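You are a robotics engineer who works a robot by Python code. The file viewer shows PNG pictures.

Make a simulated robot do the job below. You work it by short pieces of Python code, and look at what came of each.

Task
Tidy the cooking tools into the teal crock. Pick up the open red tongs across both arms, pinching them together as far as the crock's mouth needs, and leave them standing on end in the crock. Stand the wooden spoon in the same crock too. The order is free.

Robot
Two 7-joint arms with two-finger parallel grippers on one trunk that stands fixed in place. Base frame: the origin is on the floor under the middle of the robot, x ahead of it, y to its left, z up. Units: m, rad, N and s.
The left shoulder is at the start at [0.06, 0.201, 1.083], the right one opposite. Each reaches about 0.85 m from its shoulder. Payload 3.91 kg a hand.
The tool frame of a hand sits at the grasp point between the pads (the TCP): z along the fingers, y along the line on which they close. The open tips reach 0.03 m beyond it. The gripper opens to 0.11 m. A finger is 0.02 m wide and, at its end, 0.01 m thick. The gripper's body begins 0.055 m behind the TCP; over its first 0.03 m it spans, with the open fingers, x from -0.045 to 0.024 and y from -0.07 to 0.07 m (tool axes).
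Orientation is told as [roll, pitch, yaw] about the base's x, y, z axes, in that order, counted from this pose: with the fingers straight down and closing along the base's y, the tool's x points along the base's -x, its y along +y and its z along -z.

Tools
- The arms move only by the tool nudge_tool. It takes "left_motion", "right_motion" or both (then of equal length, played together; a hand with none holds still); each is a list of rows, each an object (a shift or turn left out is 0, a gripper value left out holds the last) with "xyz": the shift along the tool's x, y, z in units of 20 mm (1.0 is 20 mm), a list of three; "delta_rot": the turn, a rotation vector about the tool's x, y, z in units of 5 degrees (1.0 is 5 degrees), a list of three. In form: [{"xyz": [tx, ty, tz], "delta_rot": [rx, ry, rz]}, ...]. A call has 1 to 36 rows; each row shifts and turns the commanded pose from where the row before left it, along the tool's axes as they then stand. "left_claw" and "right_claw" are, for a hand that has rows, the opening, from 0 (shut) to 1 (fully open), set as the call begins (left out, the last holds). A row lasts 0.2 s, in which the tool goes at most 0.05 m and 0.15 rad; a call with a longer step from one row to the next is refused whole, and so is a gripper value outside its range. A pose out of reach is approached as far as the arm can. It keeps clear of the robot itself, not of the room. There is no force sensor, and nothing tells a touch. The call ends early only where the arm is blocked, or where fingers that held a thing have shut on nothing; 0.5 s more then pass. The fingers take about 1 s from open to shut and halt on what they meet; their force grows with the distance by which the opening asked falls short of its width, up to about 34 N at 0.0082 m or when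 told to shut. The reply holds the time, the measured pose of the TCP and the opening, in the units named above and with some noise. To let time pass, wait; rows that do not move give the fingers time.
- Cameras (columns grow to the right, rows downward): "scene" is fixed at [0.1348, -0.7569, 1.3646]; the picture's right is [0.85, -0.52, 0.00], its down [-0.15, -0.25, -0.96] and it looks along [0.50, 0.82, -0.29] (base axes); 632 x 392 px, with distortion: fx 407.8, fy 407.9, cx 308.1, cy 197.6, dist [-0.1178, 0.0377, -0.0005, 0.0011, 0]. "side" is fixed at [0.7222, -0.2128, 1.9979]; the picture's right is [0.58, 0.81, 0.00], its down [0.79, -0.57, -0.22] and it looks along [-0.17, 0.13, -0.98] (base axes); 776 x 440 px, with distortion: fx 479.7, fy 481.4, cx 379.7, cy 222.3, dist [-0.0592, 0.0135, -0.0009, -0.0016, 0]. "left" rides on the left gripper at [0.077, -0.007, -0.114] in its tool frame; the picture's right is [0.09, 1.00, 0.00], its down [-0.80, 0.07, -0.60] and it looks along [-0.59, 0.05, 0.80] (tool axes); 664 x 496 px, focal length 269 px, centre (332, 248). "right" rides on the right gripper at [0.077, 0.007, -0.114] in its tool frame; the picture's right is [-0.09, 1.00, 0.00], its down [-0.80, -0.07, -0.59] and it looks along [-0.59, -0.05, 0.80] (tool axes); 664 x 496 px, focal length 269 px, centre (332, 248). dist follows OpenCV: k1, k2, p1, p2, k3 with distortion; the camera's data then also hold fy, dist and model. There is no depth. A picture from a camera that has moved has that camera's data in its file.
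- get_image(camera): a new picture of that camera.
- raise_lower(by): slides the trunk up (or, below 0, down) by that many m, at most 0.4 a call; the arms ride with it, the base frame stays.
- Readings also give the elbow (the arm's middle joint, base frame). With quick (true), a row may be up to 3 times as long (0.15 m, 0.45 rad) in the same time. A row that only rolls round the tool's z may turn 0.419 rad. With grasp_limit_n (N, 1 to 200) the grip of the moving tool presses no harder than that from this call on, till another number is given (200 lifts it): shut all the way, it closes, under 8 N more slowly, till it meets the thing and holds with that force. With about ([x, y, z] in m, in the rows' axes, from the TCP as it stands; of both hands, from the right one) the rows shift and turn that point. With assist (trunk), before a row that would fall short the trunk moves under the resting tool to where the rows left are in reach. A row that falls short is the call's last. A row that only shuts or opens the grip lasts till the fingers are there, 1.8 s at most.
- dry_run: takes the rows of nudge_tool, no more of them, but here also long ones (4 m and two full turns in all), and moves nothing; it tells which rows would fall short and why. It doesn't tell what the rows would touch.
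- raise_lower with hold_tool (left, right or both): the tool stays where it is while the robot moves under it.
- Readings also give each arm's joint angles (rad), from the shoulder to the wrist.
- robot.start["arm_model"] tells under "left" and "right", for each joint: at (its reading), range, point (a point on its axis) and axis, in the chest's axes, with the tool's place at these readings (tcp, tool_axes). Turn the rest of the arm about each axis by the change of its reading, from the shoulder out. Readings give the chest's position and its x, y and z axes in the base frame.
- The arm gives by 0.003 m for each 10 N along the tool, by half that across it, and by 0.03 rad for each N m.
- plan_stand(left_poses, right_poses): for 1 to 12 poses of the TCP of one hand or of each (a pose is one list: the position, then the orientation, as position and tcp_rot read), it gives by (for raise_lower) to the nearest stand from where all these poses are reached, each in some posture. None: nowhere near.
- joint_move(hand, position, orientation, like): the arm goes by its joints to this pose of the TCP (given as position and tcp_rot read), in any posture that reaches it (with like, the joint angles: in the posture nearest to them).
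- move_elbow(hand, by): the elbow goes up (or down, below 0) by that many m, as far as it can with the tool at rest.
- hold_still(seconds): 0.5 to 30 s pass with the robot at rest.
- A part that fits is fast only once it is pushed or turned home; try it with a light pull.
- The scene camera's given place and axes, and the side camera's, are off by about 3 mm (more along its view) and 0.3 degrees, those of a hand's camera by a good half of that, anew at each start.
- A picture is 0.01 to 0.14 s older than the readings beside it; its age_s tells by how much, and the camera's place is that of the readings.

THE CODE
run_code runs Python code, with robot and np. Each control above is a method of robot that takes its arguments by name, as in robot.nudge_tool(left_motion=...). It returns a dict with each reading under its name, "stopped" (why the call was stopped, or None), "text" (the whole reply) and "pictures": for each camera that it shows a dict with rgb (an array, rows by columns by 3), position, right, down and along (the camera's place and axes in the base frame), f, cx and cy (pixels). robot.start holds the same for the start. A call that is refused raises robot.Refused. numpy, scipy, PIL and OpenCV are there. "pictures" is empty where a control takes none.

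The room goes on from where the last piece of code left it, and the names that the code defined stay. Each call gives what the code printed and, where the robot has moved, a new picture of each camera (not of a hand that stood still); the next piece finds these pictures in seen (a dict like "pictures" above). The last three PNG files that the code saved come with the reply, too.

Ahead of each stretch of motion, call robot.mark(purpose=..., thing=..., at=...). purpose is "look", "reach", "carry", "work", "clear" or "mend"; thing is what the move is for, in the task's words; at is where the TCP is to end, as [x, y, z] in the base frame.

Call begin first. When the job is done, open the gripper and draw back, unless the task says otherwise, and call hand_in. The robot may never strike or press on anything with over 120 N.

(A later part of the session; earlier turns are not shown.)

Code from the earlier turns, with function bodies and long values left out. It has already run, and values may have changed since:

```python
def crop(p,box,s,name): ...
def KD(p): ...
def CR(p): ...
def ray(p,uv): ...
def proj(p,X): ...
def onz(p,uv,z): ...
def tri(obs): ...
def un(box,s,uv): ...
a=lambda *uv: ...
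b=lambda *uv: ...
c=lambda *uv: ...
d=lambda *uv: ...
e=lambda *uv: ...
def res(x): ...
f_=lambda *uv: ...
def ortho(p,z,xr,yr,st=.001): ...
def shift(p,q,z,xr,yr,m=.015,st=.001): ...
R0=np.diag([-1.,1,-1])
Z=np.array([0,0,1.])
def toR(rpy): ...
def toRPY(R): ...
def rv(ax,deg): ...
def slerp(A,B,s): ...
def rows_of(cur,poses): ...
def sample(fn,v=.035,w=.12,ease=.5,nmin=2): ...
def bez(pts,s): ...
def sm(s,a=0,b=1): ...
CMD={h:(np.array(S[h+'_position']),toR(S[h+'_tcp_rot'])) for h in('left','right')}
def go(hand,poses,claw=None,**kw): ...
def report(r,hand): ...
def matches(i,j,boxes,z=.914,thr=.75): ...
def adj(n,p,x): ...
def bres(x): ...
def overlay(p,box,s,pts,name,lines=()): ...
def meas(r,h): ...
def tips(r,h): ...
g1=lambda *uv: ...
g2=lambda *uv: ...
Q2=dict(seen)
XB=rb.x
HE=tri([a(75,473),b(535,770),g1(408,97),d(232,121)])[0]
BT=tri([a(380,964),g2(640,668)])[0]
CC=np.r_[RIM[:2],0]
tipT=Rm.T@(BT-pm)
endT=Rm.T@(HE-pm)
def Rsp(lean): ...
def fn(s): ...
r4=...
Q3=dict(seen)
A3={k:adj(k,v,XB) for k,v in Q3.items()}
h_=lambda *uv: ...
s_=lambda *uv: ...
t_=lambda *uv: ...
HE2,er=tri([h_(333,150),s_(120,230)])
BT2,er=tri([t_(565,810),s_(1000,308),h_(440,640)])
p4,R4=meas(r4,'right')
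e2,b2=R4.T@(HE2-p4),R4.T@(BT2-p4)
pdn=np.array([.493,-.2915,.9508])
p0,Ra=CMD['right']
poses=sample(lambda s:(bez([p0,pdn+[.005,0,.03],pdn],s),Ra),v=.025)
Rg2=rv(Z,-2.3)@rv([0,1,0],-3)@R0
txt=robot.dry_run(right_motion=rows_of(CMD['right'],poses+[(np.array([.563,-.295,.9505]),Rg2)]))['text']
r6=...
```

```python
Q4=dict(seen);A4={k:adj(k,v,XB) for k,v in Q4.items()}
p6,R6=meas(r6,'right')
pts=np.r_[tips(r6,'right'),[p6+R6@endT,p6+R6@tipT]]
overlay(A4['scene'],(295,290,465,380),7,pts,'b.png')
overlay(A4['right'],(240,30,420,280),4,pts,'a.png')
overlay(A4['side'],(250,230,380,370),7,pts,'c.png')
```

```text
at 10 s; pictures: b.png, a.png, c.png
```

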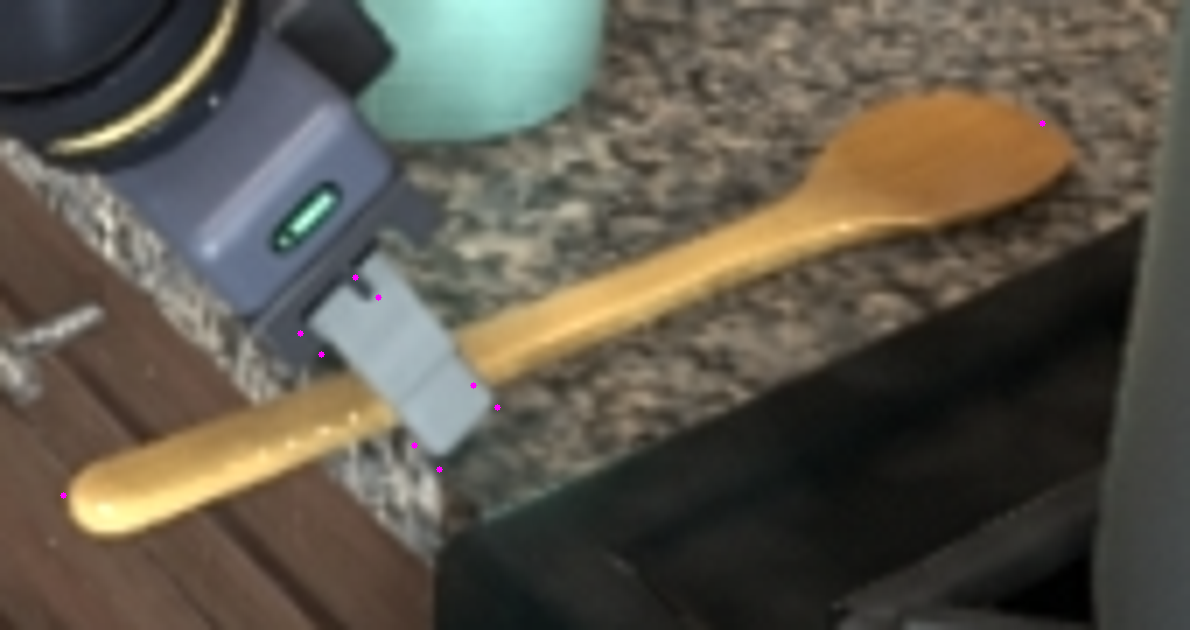

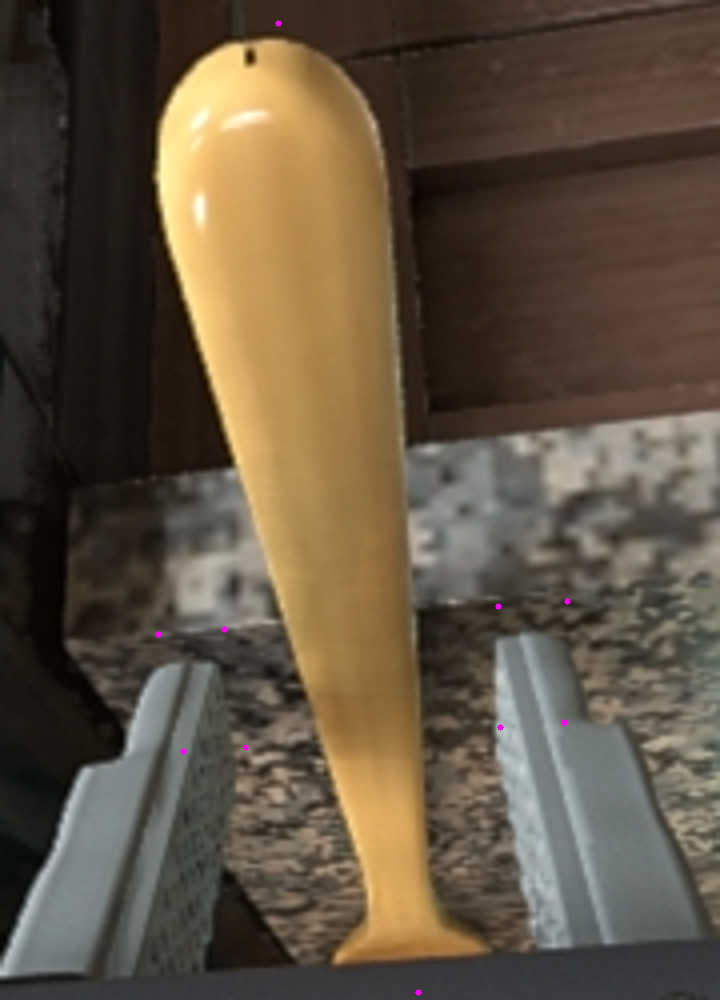

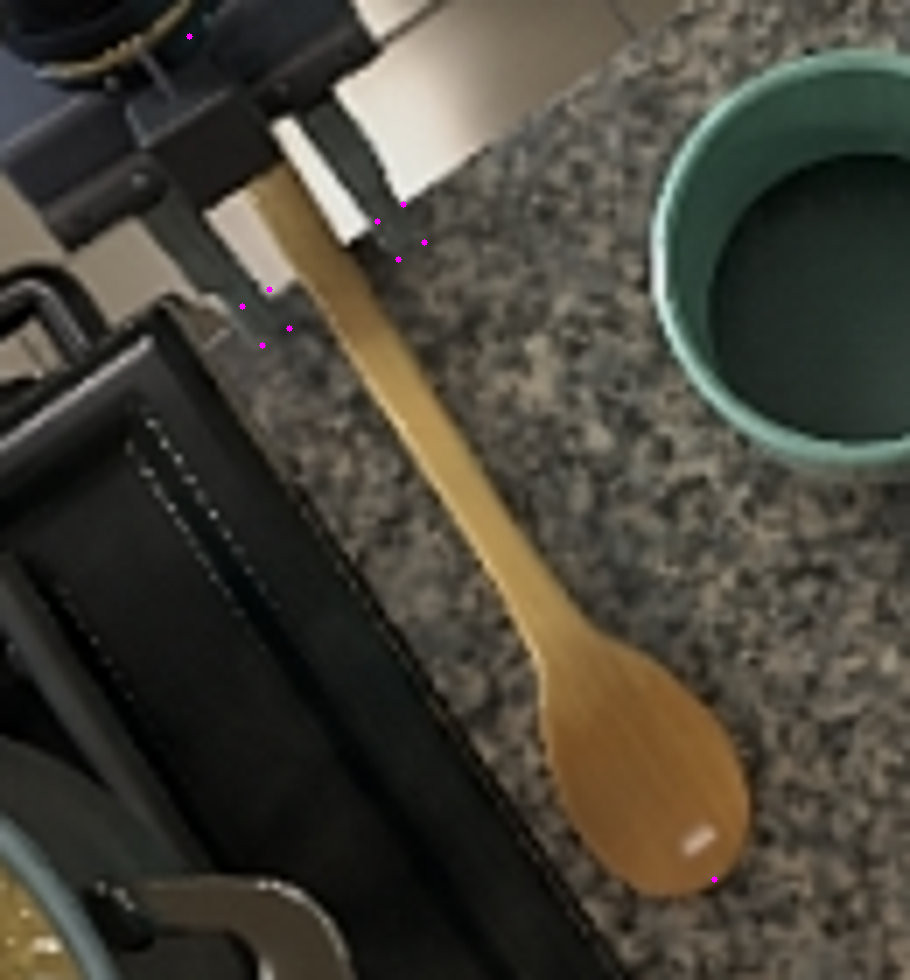

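```python
h_=lambda *uv:(A4['right'],un((240,30),4,uv));s_=lambda *uv:(A4['scene'],un((295,290),7,uv));t_=lambda *uv:(A4['side'],un((250,230),7,uv))
HE,er=tri([h_(250,55),s_(72,502)]);print(HE,er)
BT,er=tri([t_(706,887),s_(1070,148)]);print(BT,er,np.linalg.norm(BT-HE))
NK,er=tri([t_(566,645),s_(825,210),h_(405,922)]);print(NK,er)
for z in(.923,.926):
  for l,r_ in [(h_(200,335),h_(396,318)),(h_(300,680),h_(416,670)),(h_(345,820),h_(422,813)),(t_(415,465),t_(455,435))]:
    A_,B_=onz(*l,z),onz(*r_,z);print((A_+B_)/2,np.linalg.norm(A_-B_))
u=(BT-HE)/np.linalg.norm(BT-HE);yw=np.degrees(np.arctan2(u[1],u[0]));print(u,yw)
Rg2=rv(Z,yw)@rv([0,1,0],-1)@R0
cp=BT-u*.171;pg2=cp-Rg2[:,2]*.026;pg2[2]=.9487
print(cp,pg2,np.linalg.norm((pg2+Rg2@[-.024,.07,-.06]-CC)[:2])-.058)
```

```text
[ 0.4186 -0.2898  0.9244] [array([-0.4, -2.3]), array([ 0.2, -0.3])]
[ 0.7363 -0.3047  0.9209] [array([-0.3,  1.2]), array([-1.4, -0.1])] 0.3180915110015263
[ 0.6494 -0.2965  0.9259] [array([0. , 0.3]), array([-0.4,  0.3]), array([0.1, 0.5])]
[ 0.4458 -0.2908  0.923 ] 0.019316961943804903
[ 0.5151 -0.2933  0.923 ] 0.01852922056031311
[ 0.5761 -0.2952  0.923 ] 0.01647420195420312
[ 0.5743 -0.2962  0.923 ] 0.015657713763659542
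[ 0.4429 -0.2904  0.926 ] 0.01863559775926124
[ 0.5098 -0.2928  0.926 ] 0.017875642254675014
[ 0.5686 -0.2946  0.926 ] 0.015893109999205932
[ 0.5747 -0.296   0.926 ] 0.01561396173482148
[ 0.9988 -0.0467 -0.0109] -2.678431759365167
[ 0.5655 -0.2967  0.9228] [ 0.5651 -0.2966  0.9487] 0.015872452769327132
at 10 s; pictures: none, as the robot has not moved
```

```python
Rg2=rv(Z,-2.2)@rv([0,1,0],-1)@R0;pg2=np.array([.5645,-.2956,.9485])
p0,Ra=CMD['right'];f0=p0+Ra[:,2]*.03;f1=pg2+Rg2[:,2]*.03
def fn(s):
    R=slerp(Ra,Rg2,min(1,s/.93));return bez([f0,f0+[.015,0,.012],f1+[-.005,0,.02],f1],s)-R[:,2]*.03,R
poses=sample(fn,v=.018,w=.11)
txt=robot.dry_run(right_motion=rows_of(CMD['right'],poses))['text'];print(len(poses),txt)
if txt.startswith('every'):
    robot.mark(purpose='mend',thing='wooden spoon',at=pg2.tolist())
    r7=go('right',poses)
    if r7['stopped'] is None and np.linalg.norm(np.array(r7['right_position'])-pg2)<.005:
        r8=go('right',[CMD['right']],claw=0)
```

```text
8 every row is in reach
right stopped None pos [ 0.5653 -0.2941  0.951 ] err [0.0008 0.0015 0.0025] rot err [ 0.0019 -0.0026  0.0004] w 0.0405
 q [0.227, 0.747, 0.169, 1.325, -0.529, 1.077, 0.185] elbow [0.2867, -0.3376, 1.2982] chest [0.0016, -0.0008, 1.0833] t 12.2
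right stopped None pos [ 0.5656 -0.2939  0.9505] err [0.0011 0.0017 0.002 ] rot err [ 0.001  -0.0006 -0.0016] w 0.0187
 q [0.227, 0.75, 0.169, 1.323, -0.529, 1.079, 0.185] elbow [0.2867, -0.3376, 1.2982] chest [0.0017, -0.0008, 1.0833] t 13.1
at 13 s; pictures: scene, right, side
```

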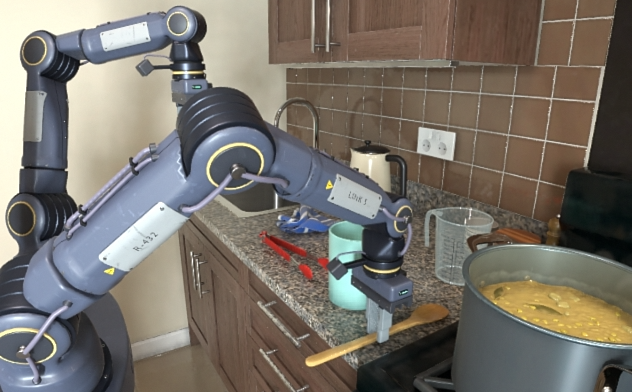

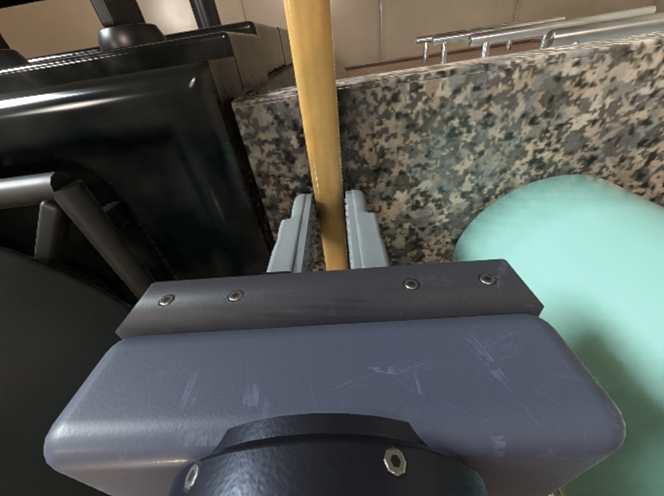

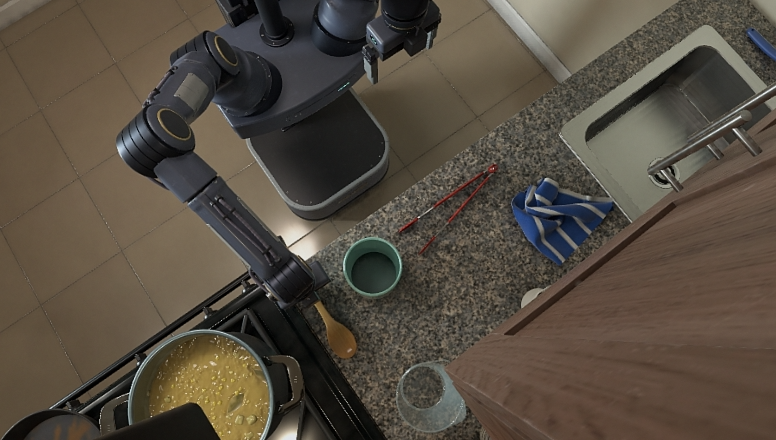

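```python
ZC=.920;ZR=1.0695
pm,Rm=meas(r8,'right');tipT=Rm.T@(BT-pm);endT=Rm.T@(HE-pm);tipT[1]=endT[1]=0;tipT[2]=.026;endT[2]=.024;print(tipT,endT)
def cyl(X,c,r,z0,z1):
    dr=np.linalg.norm(X[:,:2]-c,axis=1)-r;dz=np.maximum(X[:,2]-z1,z0-X[:,2])
    return np.where((dr<0)&(dz<0),np.maximum(dr,dz),np.hypot(np.maximum(dr,0),np.maximum(dz,0)))
OBS={'crock':(CC[:2],.058,.9,ZR),'pot':([.649,-.55],.132,.9,1.118),'poth':([.70,-.41],.05,1.09,1.12),'jug':([.881,-.213],.07,.9,1.07)}
HAND=np.array([[x,y,z,0] for x in(-.024,.024) for y in np.linspace(-.07,.07,5) for z in(-.055,-.11)]+[[-.045,y,z,0] for y in(-.02,.02) for z in(-.055,-.1)]+[[.083,0,-.128,.024],[0,0,-.14,.04],[0,0,-.205,.055],[0,0,0,.025],[0,0,.02,.02]])
def clear(p,R,extra):
    H=np.r_[HAND,extra];X=p+H[:,:3]@R.T
    return {k:round(float((cyl(X,np.array(v[0]),*v[1:])-H[:,3]).min()),3) for k,v in OBS.items()}
SP=np.array([np.r_[endT+(tipT-endT)*s,.01] for s in np.linspace(0,.97,12)]+[np.r_[tipT+[.035,y,0],.005] for y in(-.025,.025)])
AZ=55;ts=0
nS=np.array([np.cos(np.radians(AZ)),np.sin(np.radians(AZ)),0])
Rv=Rsp(4)
pl=pg2+[-.004,0,.06]
t0=pl+Rg2@tipT;t1=CC+[0,0,1.097]-nS*.008
p1=t1-Rv@tipT
def fn(s):
    R=slerp(Rg2,Rv,sm(s,0.06,1.0));return bez([pl,pl+[-.015,0,.13],[.535,-.235,1.25],p1+[-.025,-.02,.008],p1],s),R
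lift=sample(lambda s:(pg2+(pl-pg2)*s,Rg2),v=.025)
carry=sample(fn,v=.03,w=.125)
Rf=Rsp(9);pf=CC-nS*.022+Z*.93-Rf@tipT
for p,R in carry: print(p,'tip',p+R@tipT,clear(p,R,SP))
print('final',pf,clear(pf,Rf,np.zeros((0,4))))
txt=robot.dry_run(right_motion=rows_of(CMD['right'],lift+carry+[(pf,Rf)]))['text'];print(len(lift),len(carry),txt)
if txt.startswith('every'):
    robot.mark(purpose='carry',thing='wooden spoon',at=pf.tolist())
    r9=go('right',lift)
```

```text
[-0.1705  0.      0.026 ] [0.1475 0.     0.024 ]
[ 0.5594 -0.2955  1.0185] tip [ 0.7301 -0.302   0.9954] {'crock': 0.018, 'pot': 0.064, 'poth': 0.079, 'jug': 0.103}
[ 0.5571 -0.2944  1.0383] tip [ 0.7279 -0.301   1.0153] {'crock': 0.03, 'pot': 0.066, 'poth': 0.078, 'jug': 0.105}
[ 0.5541 -0.2914  1.0666] tip [ 0.7246 -0.3002  1.042 ] {'crock': 0.056, 'pot': 0.069, 'poth': 0.056, 'jug': 0.107}
[ 0.5516 -0.2865  1.0947] tip [ 0.7207 -0.3021  1.0649] {'crock': 0.064, 'pot': 0.077, 'poth': 0.041, 'jug': 0.111}
[ 0.5497 -0.2807  1.1201] tip [ 0.7159 -0.3058  1.0818] {'crock': 0.063, 'pot': 0.087, 'poth': 0.035, 'jug': 0.118}
[ 0.5486 -0.2754  1.1393] tip [ 0.7109 -0.3093  1.0917] {'crock': 0.067, 'pot': 0.089, 'poth': 0.035, 'jug': 0.124}
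[ 0.5481 -0.2706  1.1549] tip [ 0.7054 -0.312   1.0976] {'crock': 0.072, 'pot': 0.089, 'poth': 0.038, 'jug': 0.131}
[ 0.548  -0.2659  1.1684] tip [ 0.6993 -0.3137  1.1009] {'crock': 0.076, 'pot': 0.09, 'poth': 0.04, 'jug': 0.138}
[ 0.5481 -0.2615  1.1802] tip [ 0.6927 -0.3143  1.1025] {'crock': 0.079, 'pot': 0.093, 'poth': 0.041, 'jug': 0.144}
[ 0.5485 -0.2573  1.1908] tip [ 0.6856 -0.3137  1.1027] {'crock': 0.081, 'pot': 0.096, 'poth': 0.043, 'jug': 0.149}
[ 0.5492 -0.2531  1.2004] tip [ 0.6781 -0.3117  1.102 ] {'crock': 0.082, 'pot': 0.101, 'poth': 0.047, 'jug': 0.155}
[ 0.5501 -0.2491  1.2091] tip [ 0.6703 -0.3084  1.1006] {'crock': 0.081, 'pot': 0.104, 'poth': 0.052, 'jug': 0.16}
[ 0.5512 -0.2452  1.2171] tip [ 0.6623 -0.3038  1.099 ] {'crock': 0.078, 'pot': 0.109, 'poth': 0.059, 'jug': 0.165}
[ 0.5525 -0.2414  1.2245] tip [ 0.6542 -0.2977  1.0971] {'crock': 0.073, 'pot': 0.115, 'poth': 0.067, 'jug': 0.169}
[ 0.554  -0.2377  1.2312] tip [ 0.6462 -0.2902  1.0953] {'crock': 0.068, 'pot': 0.122, 'poth': 0.077, 'jug': 0.174}
[ 0.5558 -0.234   1.2374] tip [ 0.6384 -0.2814  1.0937] {'crock': 0.059, 'pot': 0.131, 'poth': 0.088, 'jug': 0.178}
[ 0.5578 -0.2303  1.2431] tip [ 0.6311 -0.2714  1.0925] {'crock': 0.05, 'pot': 0.141, 'poth': 0.1, 'jug': 0.181}
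[ 0.5601 -0.2267  1.2483] tip [ 0.6242 -0.2601  1.0918] {'crock': 0.04, 'pot': 0.141, 'poth': 0.112, 'jug': 0.184}
[ 0.5627 -0.2231  1.253 ] tip [ 0.6181 -0.2476  1.0915] {'crock': 0.032, 'pot': 0.134, 'poth': 0.125, 'jug': 0.187}
[ 0.5657 -0.2193  1.2572] tip [ 0.6129 -0.2341  1.092 ] {'crock': 0.025, 'pot': 0.129, 'poth': 0.137, 'jug': 0.189}
[ 0.5693 -0.2155  1.2608] tip [ 0.6088 -0.2197  1.093 ] {'crock': 0.023, 'pot': 0.126, 'poth': 0.147, 'jug': 0.191}
[ 0.5735 -0.2113  1.2638] tip [ 0.6062 -0.2042  1.0946] {'crock': 0.025, 'pot': 0.124, 'poth': 0.156, 'jug': 0.192}
[ 0.5791 -0.2064  1.2659] tip [ 0.6058 -0.1874  1.0967] {'crock': 0.027, 'pot': 0.125, 'poth': 0.152, 'jug': 0.192}
[ 0.5852 -0.2016  1.2665] tip [ 0.6082 -0.1739  1.0978] {'crock': 0.028, 'pot': 0.127, 'poth': 0.149, 'jug': 0.19}
[ 0.5917 -0.1964  1.2652] tip [ 0.6134 -0.1655  1.097 ] {'crock': 0.027, 'pot': 0.126, 'poth': 0.146, 'jug': 0.186}
final [ 0.5753 -0.2198  1.0943] {'crock': 0.005, 'pot': 0.064, 'poth': 0.094, 'jug': 0.206}
5 25 every row is in reach
right stopped None pos [ 0.5595 -0.2951  1.0093] err [-0.001   0.0005  0.0008] rot err [ 0.001  -0.0006 -0.0016] w 0.0188
 q [0.195, 0.66, 0.185, 1.285, -0.494, 1.211, 0.162] elbow [0.2609, -0.3316, 1.3203] chest [0.0016, -0.0007, 1.0833] t 14.5
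at 15 s; pictures: scene, right, side
```

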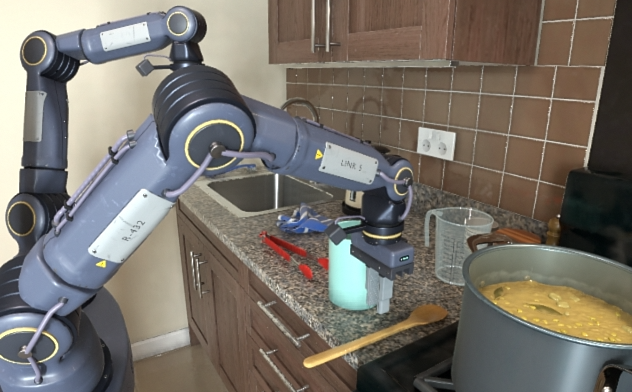

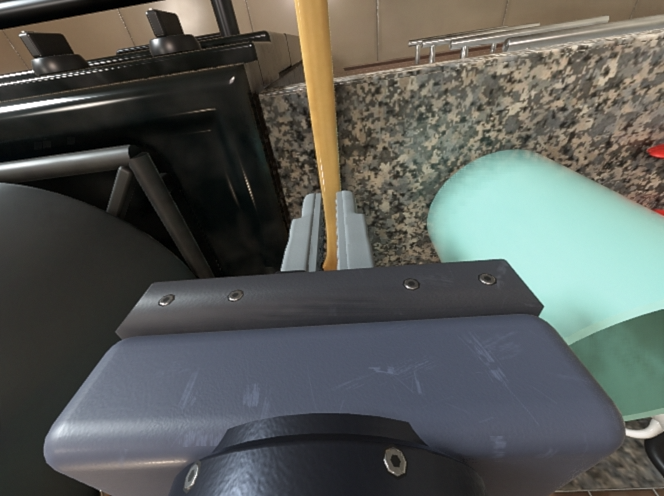

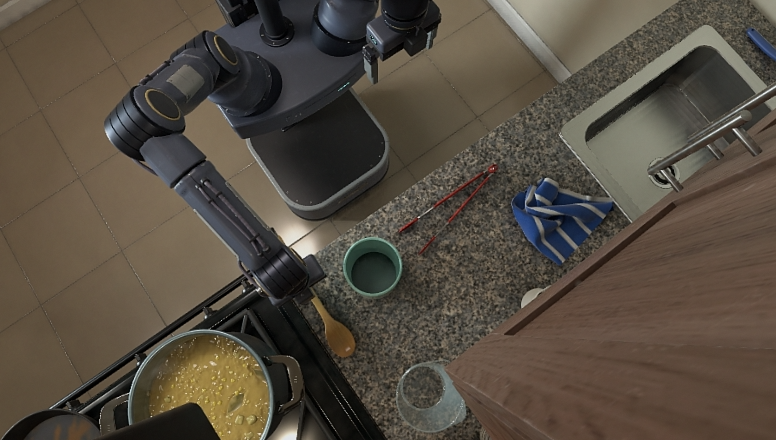

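```python
Q5={}
for k in('scene','side','right'):
    r=robot.get_image(camera=k);Q5[k]=r['pictures'][k]
print(r['text']);r10=r
A5={k:adj(k,v,XB) for k,v in Q5.items()}
overlay(A5['scene'],(295,290,465,380),7,[HE,BT],'b.png')
overlay(A5['right'],(240,0,420,280),4,[NK],'a.png')
overlay(A5['side'],(280,230,410,370),7,[HE,BT],'c.png',[np.array([CC+[.0576*np.cos(t),.0576*np.sin(t),1.0686] for t in np.linspace(0,6.29,40)])])
```

```text
taken
at 15 s; pictures: b.png, a.png, c.png
```

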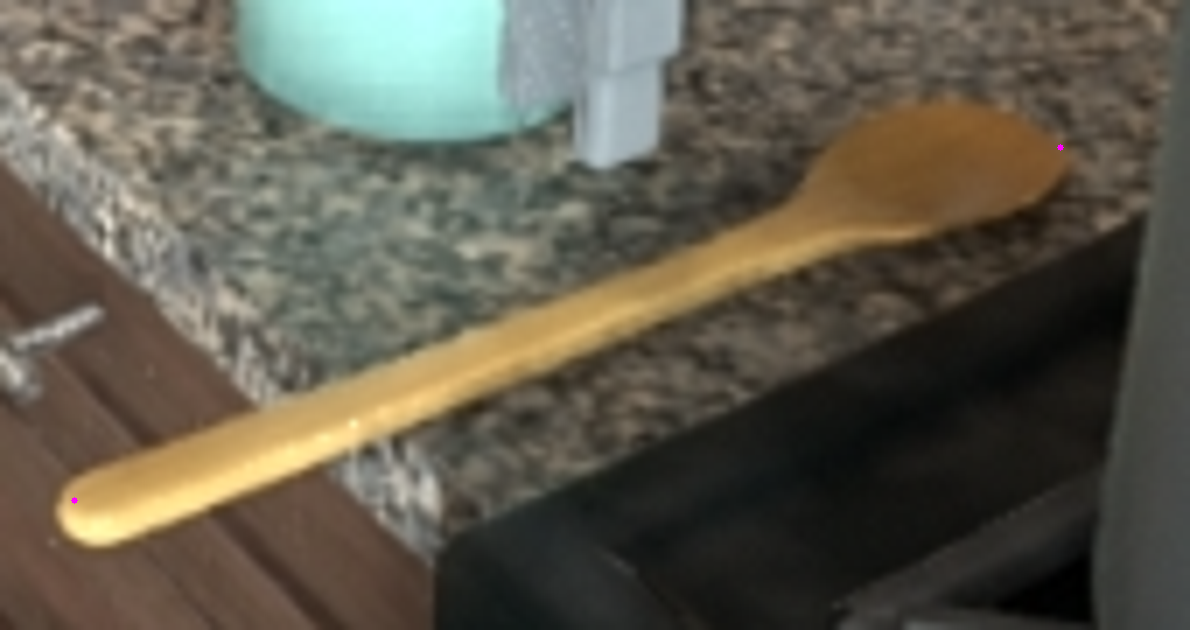

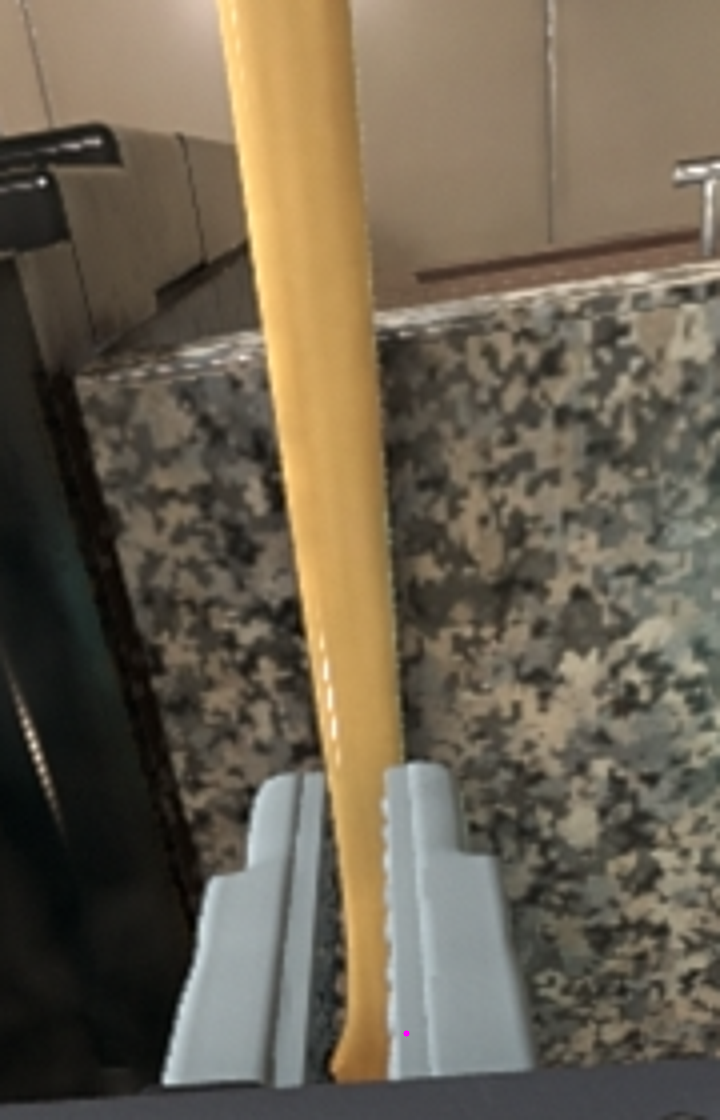

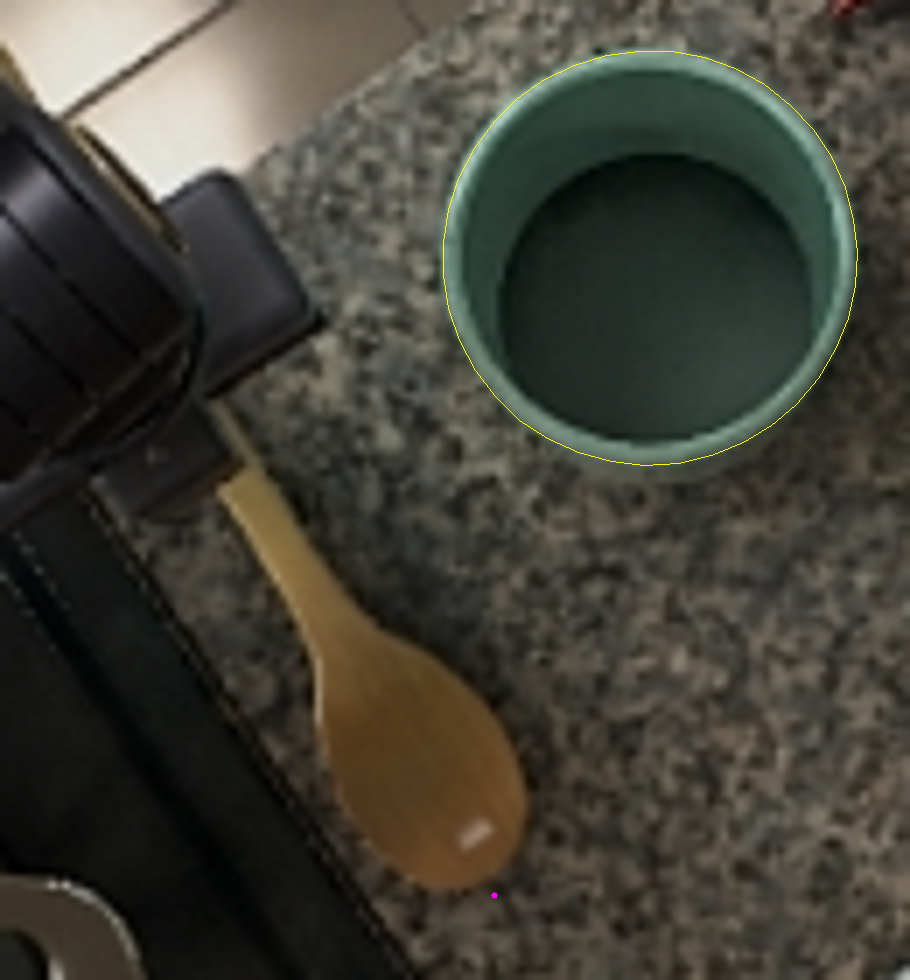

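```python
h_=lambda *uv:(A5['right'],un((240,0),4,uv));s_=lambda *uv:(A5['scene'],un((295,290),7,uv));t_=lambda *uv:(A5['side'],un((280,230),7,uv))
BT,er=tri([t_(482,880),s_(1064,152)]);print(BT,er)
HE=onz(*s_(59,512),.9243);print(HE,np.linalg.norm(BT-HE))
L=[]
for l,r_ in [(h_(217,15),h_(351,4)),(h_(257,290),h_(374,280)),(h_(300,600),h_(394,592)),(h_(322,750),h_(402,743))]:
    A_,B_=onz(*l,.9243),onz(*r_,.9243);L.append((A_+B_)/2);print(L[-1],np.linalg.norm(A_-B_))
print('edge',onz(*h_(90,385),.92),onz(*h_(380,335),.92),onz(A4['right'],un((240,30),4,(240,628)),.92),onz(A4['side'],un((250,230),7,(350,245)),.92))
print('stove',onz(A4['side'],un((250,230),7,(170,297)),.92),onz(A4['right'],(252,170),.92))
L=np.array(L);k=np.polyfit(L[:,0],L[:,1],1);print(np.degrees(k[0]),np.polyval(k,.476))
ts=35;AZ=62;nS=np.array([np.cos(np.radians(AZ)),np.sin(np.radians(AZ)),0])
Rg3=rv(Z,-2.2)@rv([0,1,0],-ts)@R0
pg3=np.array([.475,np.polyval(k,.475),.9243])-Rg3[:,2]*.010
p0,Ra=CMD['right'];f0=p0+Ra[:,2]*.03;f1=pg3+Rg3[:,2]*.03
def fn(s):
    R=slerp(Ra,Rg3,sm(s,-.0,.8));return bez([f0,f0+[-.04,0,0],f1+[-.018,0,.055],f1],s)-R[:,2]*.03,R
reach=sample(fn,v=.02,w=.11)
for p,R in reach: print(p,'front corner',p+R@[-.01,0,.03],clear(p,R,np.zeros((0,4))))
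tipT=Rg3.T@(BT-pg3);endT=Rg3.T@(HE-pg3)
Rv=Rsp(8);pl=pg3+[0,0,.05];t1=CC+[0,0,1.097]-nS*.006;p1=t1-Rv@tipT
def fnc(s):
    R=slerp(Rg3,Rv,sm(s,0.06,1.0));return bez([pl,pl+[0,0,.13],[.50,-.20,1.30],p1+[-.03,-.015,.005],p1],s),R
lift=sample(lambda s:(pg3+(pl-pg3)*s,Rg3),v=.025);carry=sample(fnc,v=.032,w=.125)
Rf=Rsp(10);pf=CC-nS*.02+Z*.93-Rf@tipT
print(len(reach),len(carry),robot.dry_run(right_motion=rows_of(CMD['right'],reach[1::2]+[reach[-1],lift[-1]]+carry+[(pf,Rf)]))['text'])
```

```text
[ 0.7318 -0.3066  0.9222] [array([-0.3,  1. ]), array([-1.2, -0.1])]
[ 0.4137 -0.2915  0.9243] 0.3185565575743708
[ 0.4638 -0.294   0.9243] 0.01888398025880981
[ 0.4964 -0.2947  0.9243] 0.01863109916760201
[ 0.5449 -0.2964  0.9243] 0.017538579637172192
[ 0.5749 -0.2975  0.9243] 0.016284289933667612
edge [ 0.5058 -0.335   0.92  ] [ 0.5048 -0.2853  0.92  ] [ 0.5028 -0.3095  0.92  ] [ 0.5036 -0.2824  0.92  ]
stove [ 0.484  -0.3391  0.92  ] [ 0.4819 -0.3307  0.92  ]
-1.8587926487250217 -0.29423058813419967
[ 0.5537 -0.2956  1.0084] front corner [ 0.5645 -0.296   0.9786] {'crock': 0.02, 'pot': 0.066, 'poth': 0.085, 'jug': 0.22}
[ 0.5403 -0.2955  1.0073] front corner [ 0.5524 -0.2959  0.9781] {'crock': 0.029, 'pot': 0.073, 'poth': 0.102, 'jug': 0.236}
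[ 0.5222 -0.2952  1.0041] front corner [ 0.5373 -0.2958  0.9763] {'crock': 0.046, 'pot': 0.085, 'poth': 0.124, 'jug': 0.26}
[ 0.5073 -0.295   0.9997] front corner [ 0.5252 -0.2957  0.9736] {'crock': 0.062, 'pot': 0.098, 'poth': 0.143, 'jug': 0.281}
[ 0.4939 -0.2947  0.9937] front corner [ 0.5145 -0.2955  0.9697] {'crock': 0.079, 'pot': 0.11, 'poth': 0.161, 'jug': 0.298}
[ 0.4814 -0.2945  0.9851] front corner [ 0.5044 -0.2954  0.9635] {'crock': 0.095, 'pot': 0.123, 'poth': 0.18, 'jug': 0.309}
[ 0.4697 -0.2942  0.971 ] front corner [ 0.4947 -0.2952  0.9517] {'crock': 0.111, 'pot': 0.136, 'poth': 0.2, 'jug': 0.318}
[ 0.4656 -0.294   0.9524] front corner [ 0.491  -0.295   0.9335] {'crock': 0.116, 'pot': 0.14, 'poth': 0.21, 'jug': 0.322}
[ 0.4674 -0.294   0.939 ] front corner [ 0.4928 -0.295   0.9202] {'crock': 0.114, 'pot': 0.139, 'poth': 0.213, 'jug': 0.32}
[ 0.4693 -0.294   0.9325] front corner [ 0.4946 -0.295   0.9137] {'crock': 0.113, 'pot': 0.137, 'poth': 0.214, 'jug': 0.318}
10 24 every row is in reach
at 15 s; pictures: scene, side
```

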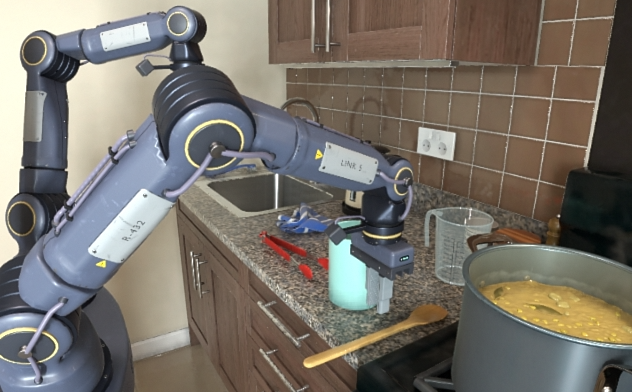

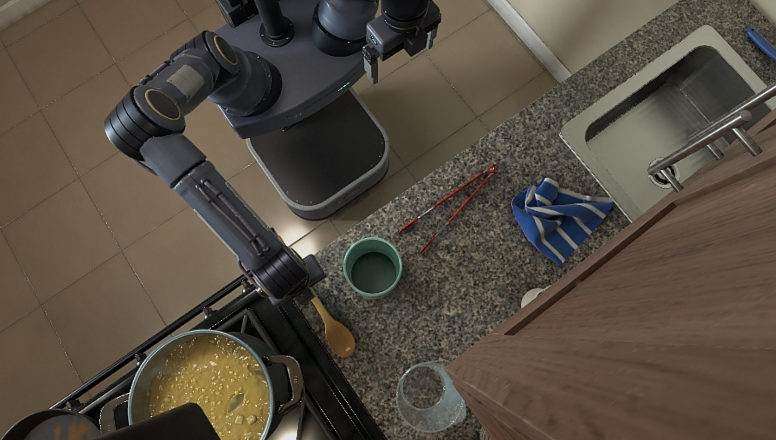

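```python
robot.mark(purpose='mend',thing='wooden spoon',at=pg3.tolist())
r11=go('right',reach,claw=.34)
if r11['stopped'] is None and np.linalg.norm(np.array(r11['right_position'])-pg3)<.003:
    r12=go('right',[CMD['right']],claw=0)
```

```text
right stopped None pos [ 0.4688 -0.2936  0.9324] err [-0.0005  0.0004 -0.0001] rot err [ 0.0016 -0.0012  0.0035] w 0.0372
 q [-0.478, 0.578, -0.899, 2.171, -1.066, -0.279, 0.894] elbow [0.2258, -0.2165, 1.3776] chest [0.0012, -0.0005, 1.0828] t 17.2
right stopped None pos [ 0.469  -0.2932  0.9326] err [-0.0003  0.0008  0.0001] rot err [ 0.0008 -0.0002  0.005 ] w 0.0174
 q [-0.476, 0.574, -0.895, 2.171, -1.072, -0.274, 0.897] elbow [0.2236, -0.2208, 1.3786] chest [0.0013, -0.0005, 1.0827] t 17.9
at 18 s; pictures: scene, right, side
```

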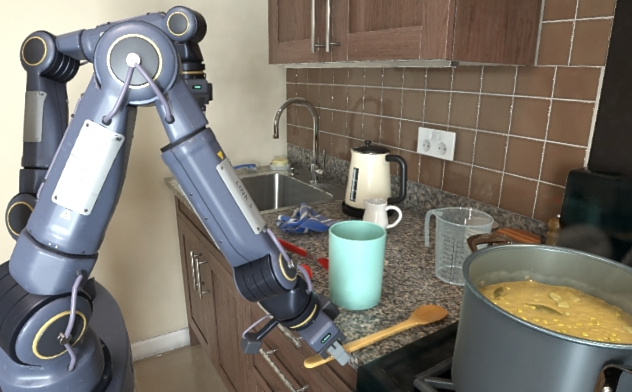

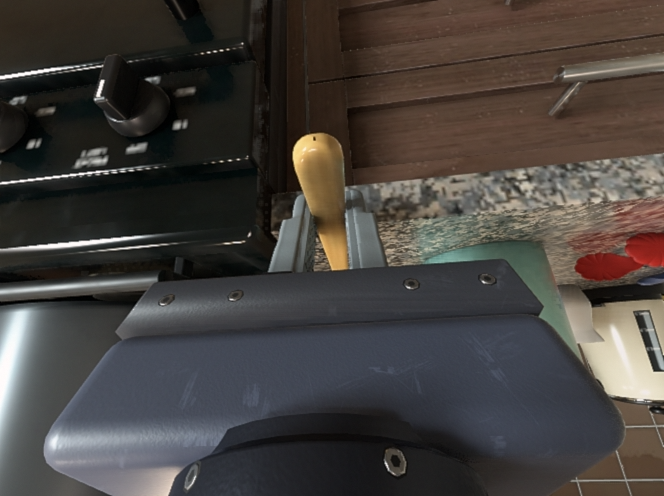

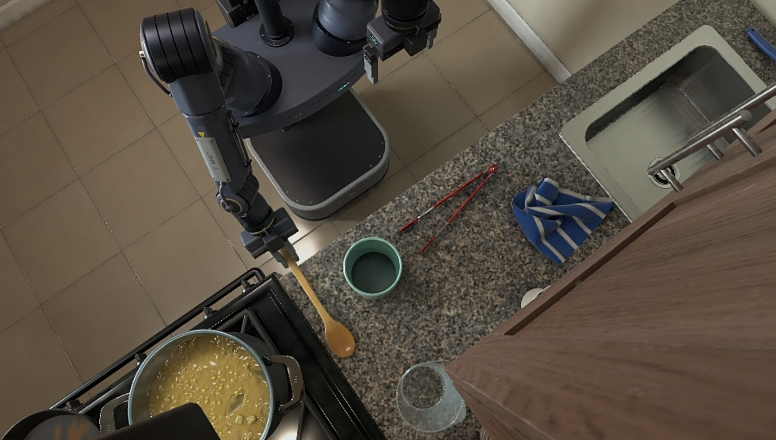

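```python
Q6=dict(seen)
pl=pg3+[.012,0,.05]
lift=sample(lambda s:(bez([pg3,pg3+[0,0,.03],pl],s),Rg3),v=.022)
robot.mark(purpose='carry',thing='wooden spoon',at=pf.tolist())
r13=go('right',lift)
```

```text
right stopped None pos [ 0.4804 -0.2939  0.9832] err [-0.0009  0.0001  0.0007] rot err [0.001  0.0038 0.001 ] w 0.0174
 q [0.122, 0.286, -0.079, 2.107, -1.176, 0.18, 0.848] elbow [0.1535, -0.3231, 1.383] chest [0.0012, -0.0007, 1.0827] t 19.3
at 19 s; pictures: scene, right, side
```

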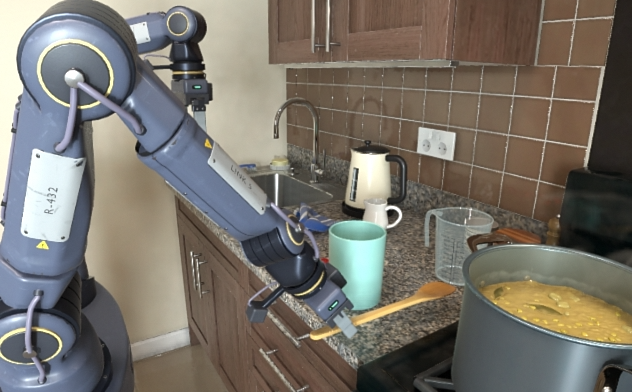

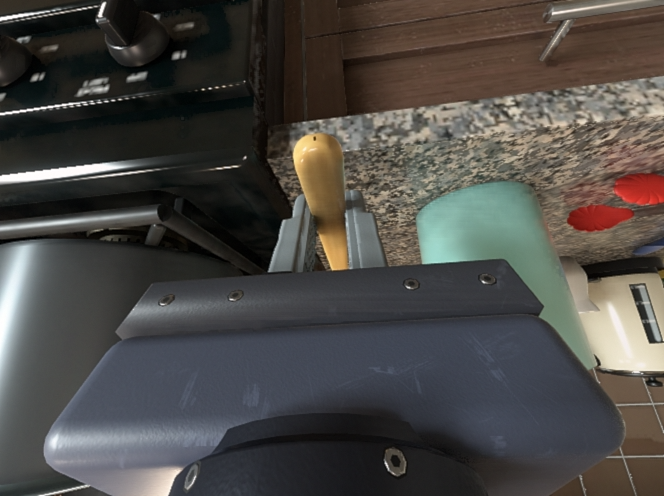

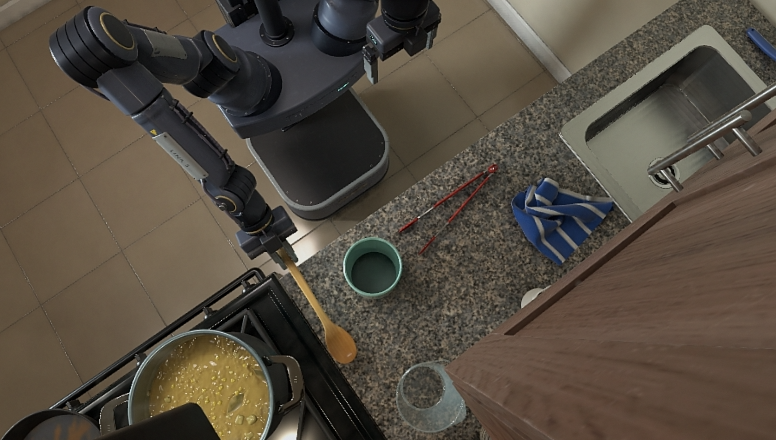

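```python
Q7=dict(seen);A7={k:adj(k,v,XB) for k,v in Q7.items()}
pm,Rm=meas(r13,'right')
pts=[pm+Rm@endT,pm+Rm@tipT]
overlay(A7['scene'],(300,265,470,355),7,pts,'b.png')
overlay(A7['side'],(250,230,380,370),7,pts,'c.png')
uS=(tipT-endT)/np.linalg.norm(tipT-endT)
SP=np.array([np.r_[endT+(tipT-endT)*s,.01] for s in np.linspace(0,.97,16)]+[np.r_[tipT-uS*.04+[0,y,0],.005] for y in(-.024,.024)])
def fnc(s):
    R=slerp(Rg3,Rv,sm(s,0.08,1.0));return bez([pl,pl+[0,0,.16],[.50,-.21,1.30],p1+[-.03,-.005,.008],p1],s),R
carry=sample(fnc,v=.033,w=.125)
for p,R in carry: print(p,'tip',p+R@tipT,clear(p,R,SP),'wr',p-R[:,2]*.205)
print(len(carry),robot.dry_run(right_motion=rows_of(CMD['right'],carry+[(pf,Rf)]))['text'])
```

```text
[ 0.4813 -0.2938  0.9937] tip [ 0.7439 -0.3065  0.9834] {'crock': 0.073, 'pot': 0.091, 'poth': 0.106, 'jug': 0.094} wr [ 0.3638 -0.2893  1.1617]
[ 0.4816 -0.2927  1.0162] tip [ 0.7442 -0.3053  1.0059] {'crock': 0.072, 'pot': 0.092, 'poth': 0.085, 'jug': 0.093} wr [ 0.3641 -0.2882  1.1841]
[ 0.4826 -0.2893  1.0481] tip [ 0.7451 -0.3026  1.0372] {'crock': 0.069, 'pot': 0.095, 'poth': 0.058, 'jug': 0.091} wr [ 0.3654 -0.285   1.2163]
[ 0.4843 -0.2843  1.0798] tip [ 0.7462 -0.3036  1.0642] {'crock': 0.067, 'pot': 0.095, 'poth': 0.039, 'jug': 0.09} wr [ 0.37   -0.282   1.2499]
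[ 0.4869 -0.278   1.1111] tip [ 0.7469 -0.3085  1.0857] {'crock': 0.07, 'pot': 0.092, 'poth': 0.028, 'jug': 0.093} wr [ 0.3781 -0.28    1.2849]
[ 0.4903 -0.2708  1.1415] tip [ 0.7462 -0.3163  1.1011] {'crock': 0.079, 'pot': 0.087, 'poth': 0.023, 'jug': 0.101} wr [ 0.3892 -0.2798  1.3197]
[ 0.4939 -0.2642  1.1665] tip [ 0.7436 -0.3239  1.1092] {'crock': 0.089, 'pot': 0.082, 'poth': 0.018, 'jug': 0.11} wr [ 0.4007 -0.2815  1.3482]
[ 0.4975 -0.2584  1.1874] tip [ 0.7393 -0.3302  1.1126] {'crock': 0.098, 'pot': 0.078, 'poth': 0.015, 'jug': 0.117} wr [ 0.4117 -0.2848  1.3717]
[ 0.5013 -0.253   1.2058] tip [ 0.7334 -0.3348  1.1128] {'crock': 0.104, 'pot': 0.075, 'poth': 0.014, 'jug': 0.124} wr [ 0.4223 -0.2892  1.3914]
[ 0.5052 -0.2481  1.2222] tip [ 0.7262 -0.3376  1.1109] {'crock': 0.108, 'pot': 0.073, 'poth': 0.016, 'jug': 0.13} wr [ 0.4323 -0.2946  1.4081]
[ 0.5092 -0.2435  1.2372] tip [ 0.7177 -0.3383  1.1076] {'crock': 0.11, 'pot': 0.074, 'poth': 0.016, 'jug': 0.136} wr [ 0.4416 -0.3007  1.4221]
[ 0.5134 -0.2393  1.2511] tip [ 0.7081 -0.3368  1.1034] {'crock': 0.109, 'pot': 0.077, 'poth': 0.017, 'jug': 0.141} wr [ 0.4503 -0.3074  1.4338]
[ 0.5177 -0.2353  1.2639] tip [ 0.6977 -0.3331  1.0988] {'crock': 0.106, 'pot': 0.083, 'poth': 0.021, 'jug': 0.146} wr [ 0.4581 -0.3144  1.4434]
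[ 0.5223 -0.2317  1.2758] tip [ 0.6868 -0.3271  1.0941] {'crock': 0.101, 'pot': 0.087, 'poth': 0.029, 'jug': 0.152} wr [ 0.4652 -0.3216  1.451 ]
[ 0.527  -0.2282  1.287 ] tip [ 0.6755 -0.3188  1.0897] {'crock': 0.093, 'pot': 0.094, 'poth': 0.039, 'jug': 0.157} wr [ 0.4715 -0.3288  1.4569]
[ 0.5319 -0.2251  1.2975] tip [ 0.6642 -0.3084  1.0859] {'crock': 0.084, 'pot': 0.103, 'poth': 0.052, 'jug': 0.162} wr [ 0.4769 -0.3358  1.4611]
[ 0.537  -0.2221  1.3073] tip [ 0.653  -0.2959  1.083 ] {'crock': 0.071, 'pot': 0.115, 'poth': 0.068, 'jug': 0.167} wr [ 0.4815 -0.3425  1.4638]
[ 0.5425 -0.2194  1.3166] tip [ 0.6423 -0.2815  1.0812] {'crock': 0.057, 'pot': 0.129, 'poth': 0.085, 'jug': 0.172} wr [ 0.4854 -0.3487  1.4651]
[ 0.5482 -0.217   1.3252] tip [ 0.6323 -0.2653  1.0806] {'crock': 0.041, 'pot': 0.145, 'poth': 0.103, 'jug': 0.177} wr [ 0.4886 -0.3543  1.4653]
[ 0.5544 -0.2147  1.3332] tip [ 0.6235 -0.2475  1.0815] {'crock': 0.026, 'pot': 0.163, 'poth': 0.122, 'jug': 0.181} wr [ 0.4913 -0.3591  1.4643]
[ 0.5612 -0.2127  1.3406] tip [ 0.616  -0.2283  1.0838] {'crock': 0.016, 'pot': 0.182, 'poth': 0.138, 'jug': 0.185} wr [ 0.4935 -0.3631  1.4624]
[ 0.5687 -0.2109  1.3473] tip [ 0.6105 -0.208   1.0876] {'crock': 0.018, 'pot': 0.199, 'poth': 0.154, 'jug': 0.189} wr [ 0.4958 -0.3662  1.4595]
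[ 0.5778 -0.2092  1.3531] tip [ 0.6078 -0.1868  1.0927] {'crock': 0.023, 'pot': 0.216, 'poth': 0.17, 'jug': 0.192} wr [ 0.4988 -0.3682  1.4556]
[ 0.5867 -0.208   1.3561] tip [ 0.6093 -0.1714  1.0965] {'crock': 0.027, 'pot': 0.228, 'poth': 0.181, 'jug': 0.191} wr [ 0.503  -0.3687  1.4519]
[ 0.5954 -0.2067  1.3559] tip [ 0.6151 -0.1642  1.097 ] {'crock': 0.027, 'pot': 0.233, 'poth': 0.184, 'jug': 0.186} wr [ 0.5097 -0.368   1.4489]
25 every row is in reach
at 19 s; pictures: scene, side, b.png, c.png
```

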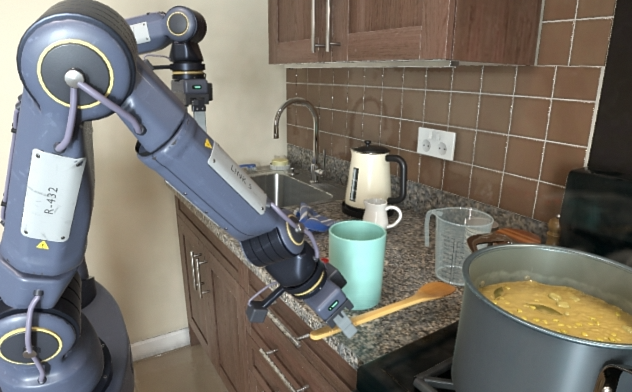

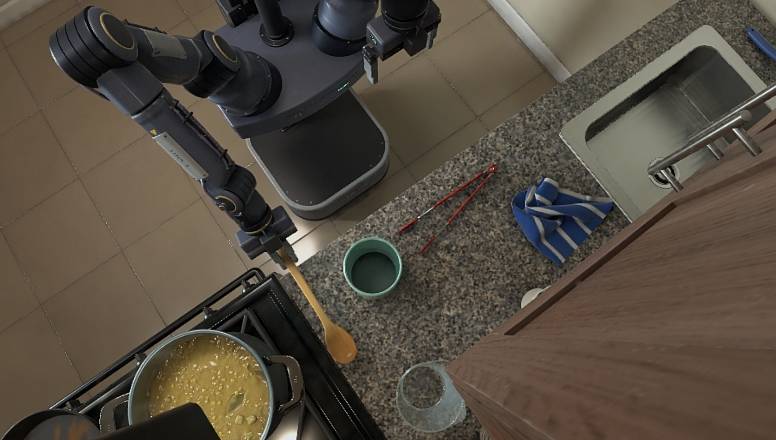

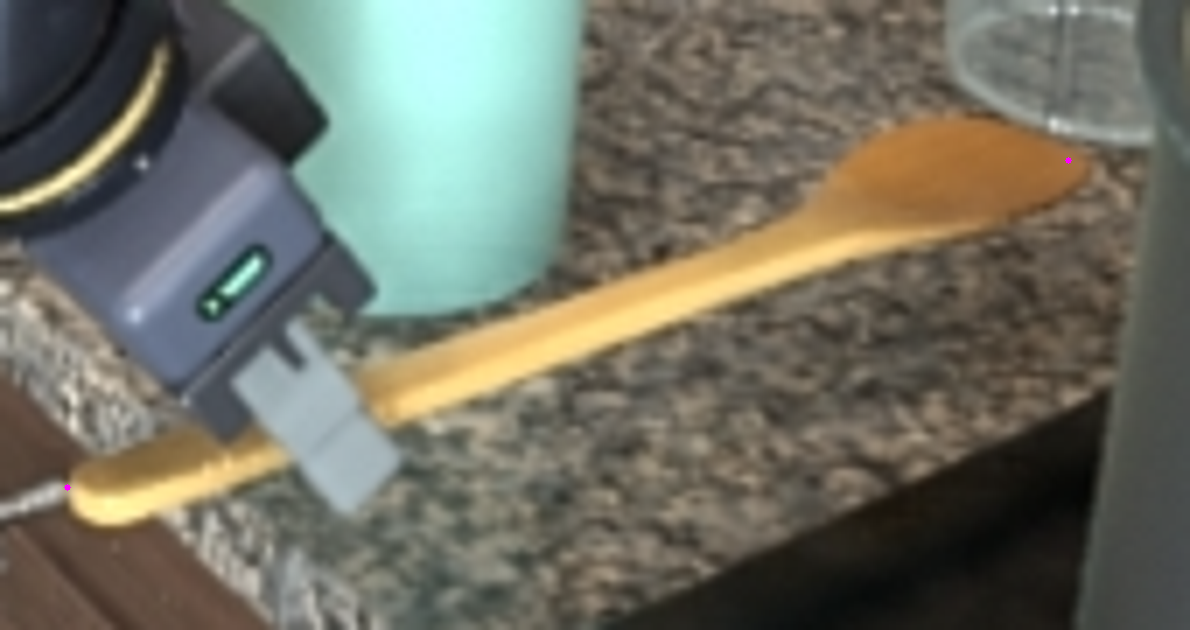

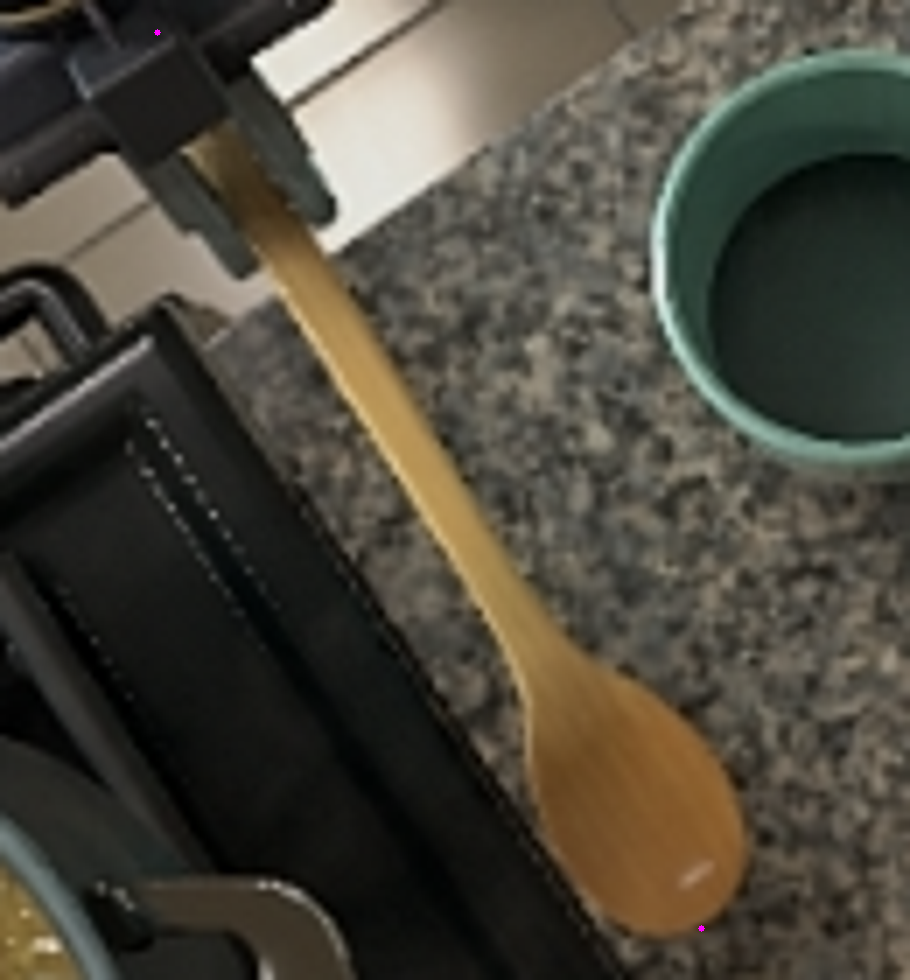

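```python
def fnc(s):
    R=slerp(Rg3,Rv,sm(s,0.1,1.0));return bez([pl,pl+[0,0.01,.16],[.50,-.15,1.31],p1+[-.03,.01,.012],p1],s),R
carry=sample(fnc,v=.033,w=.125)
cl=[clear(p,R,SP) for p,R in carry];mn={k:min(c_[k] for c_ in cl) for k in OBS};print(mn)
txt=robot.dry_run(right_motion=rows_of(CMD['right'],carry+[(pf,Rf)]))['text'];print(len(carry),txt)
if txt.startswith('every') and min(mn.values())>.02:
    r14=go('right',carry)
```

```text
{'crock': 0.018, 'pot': 0.092, 'poth': 0.042, 'jug': 0.083}
25 every row is in reach
at 19 s; pictures: scene, side
```

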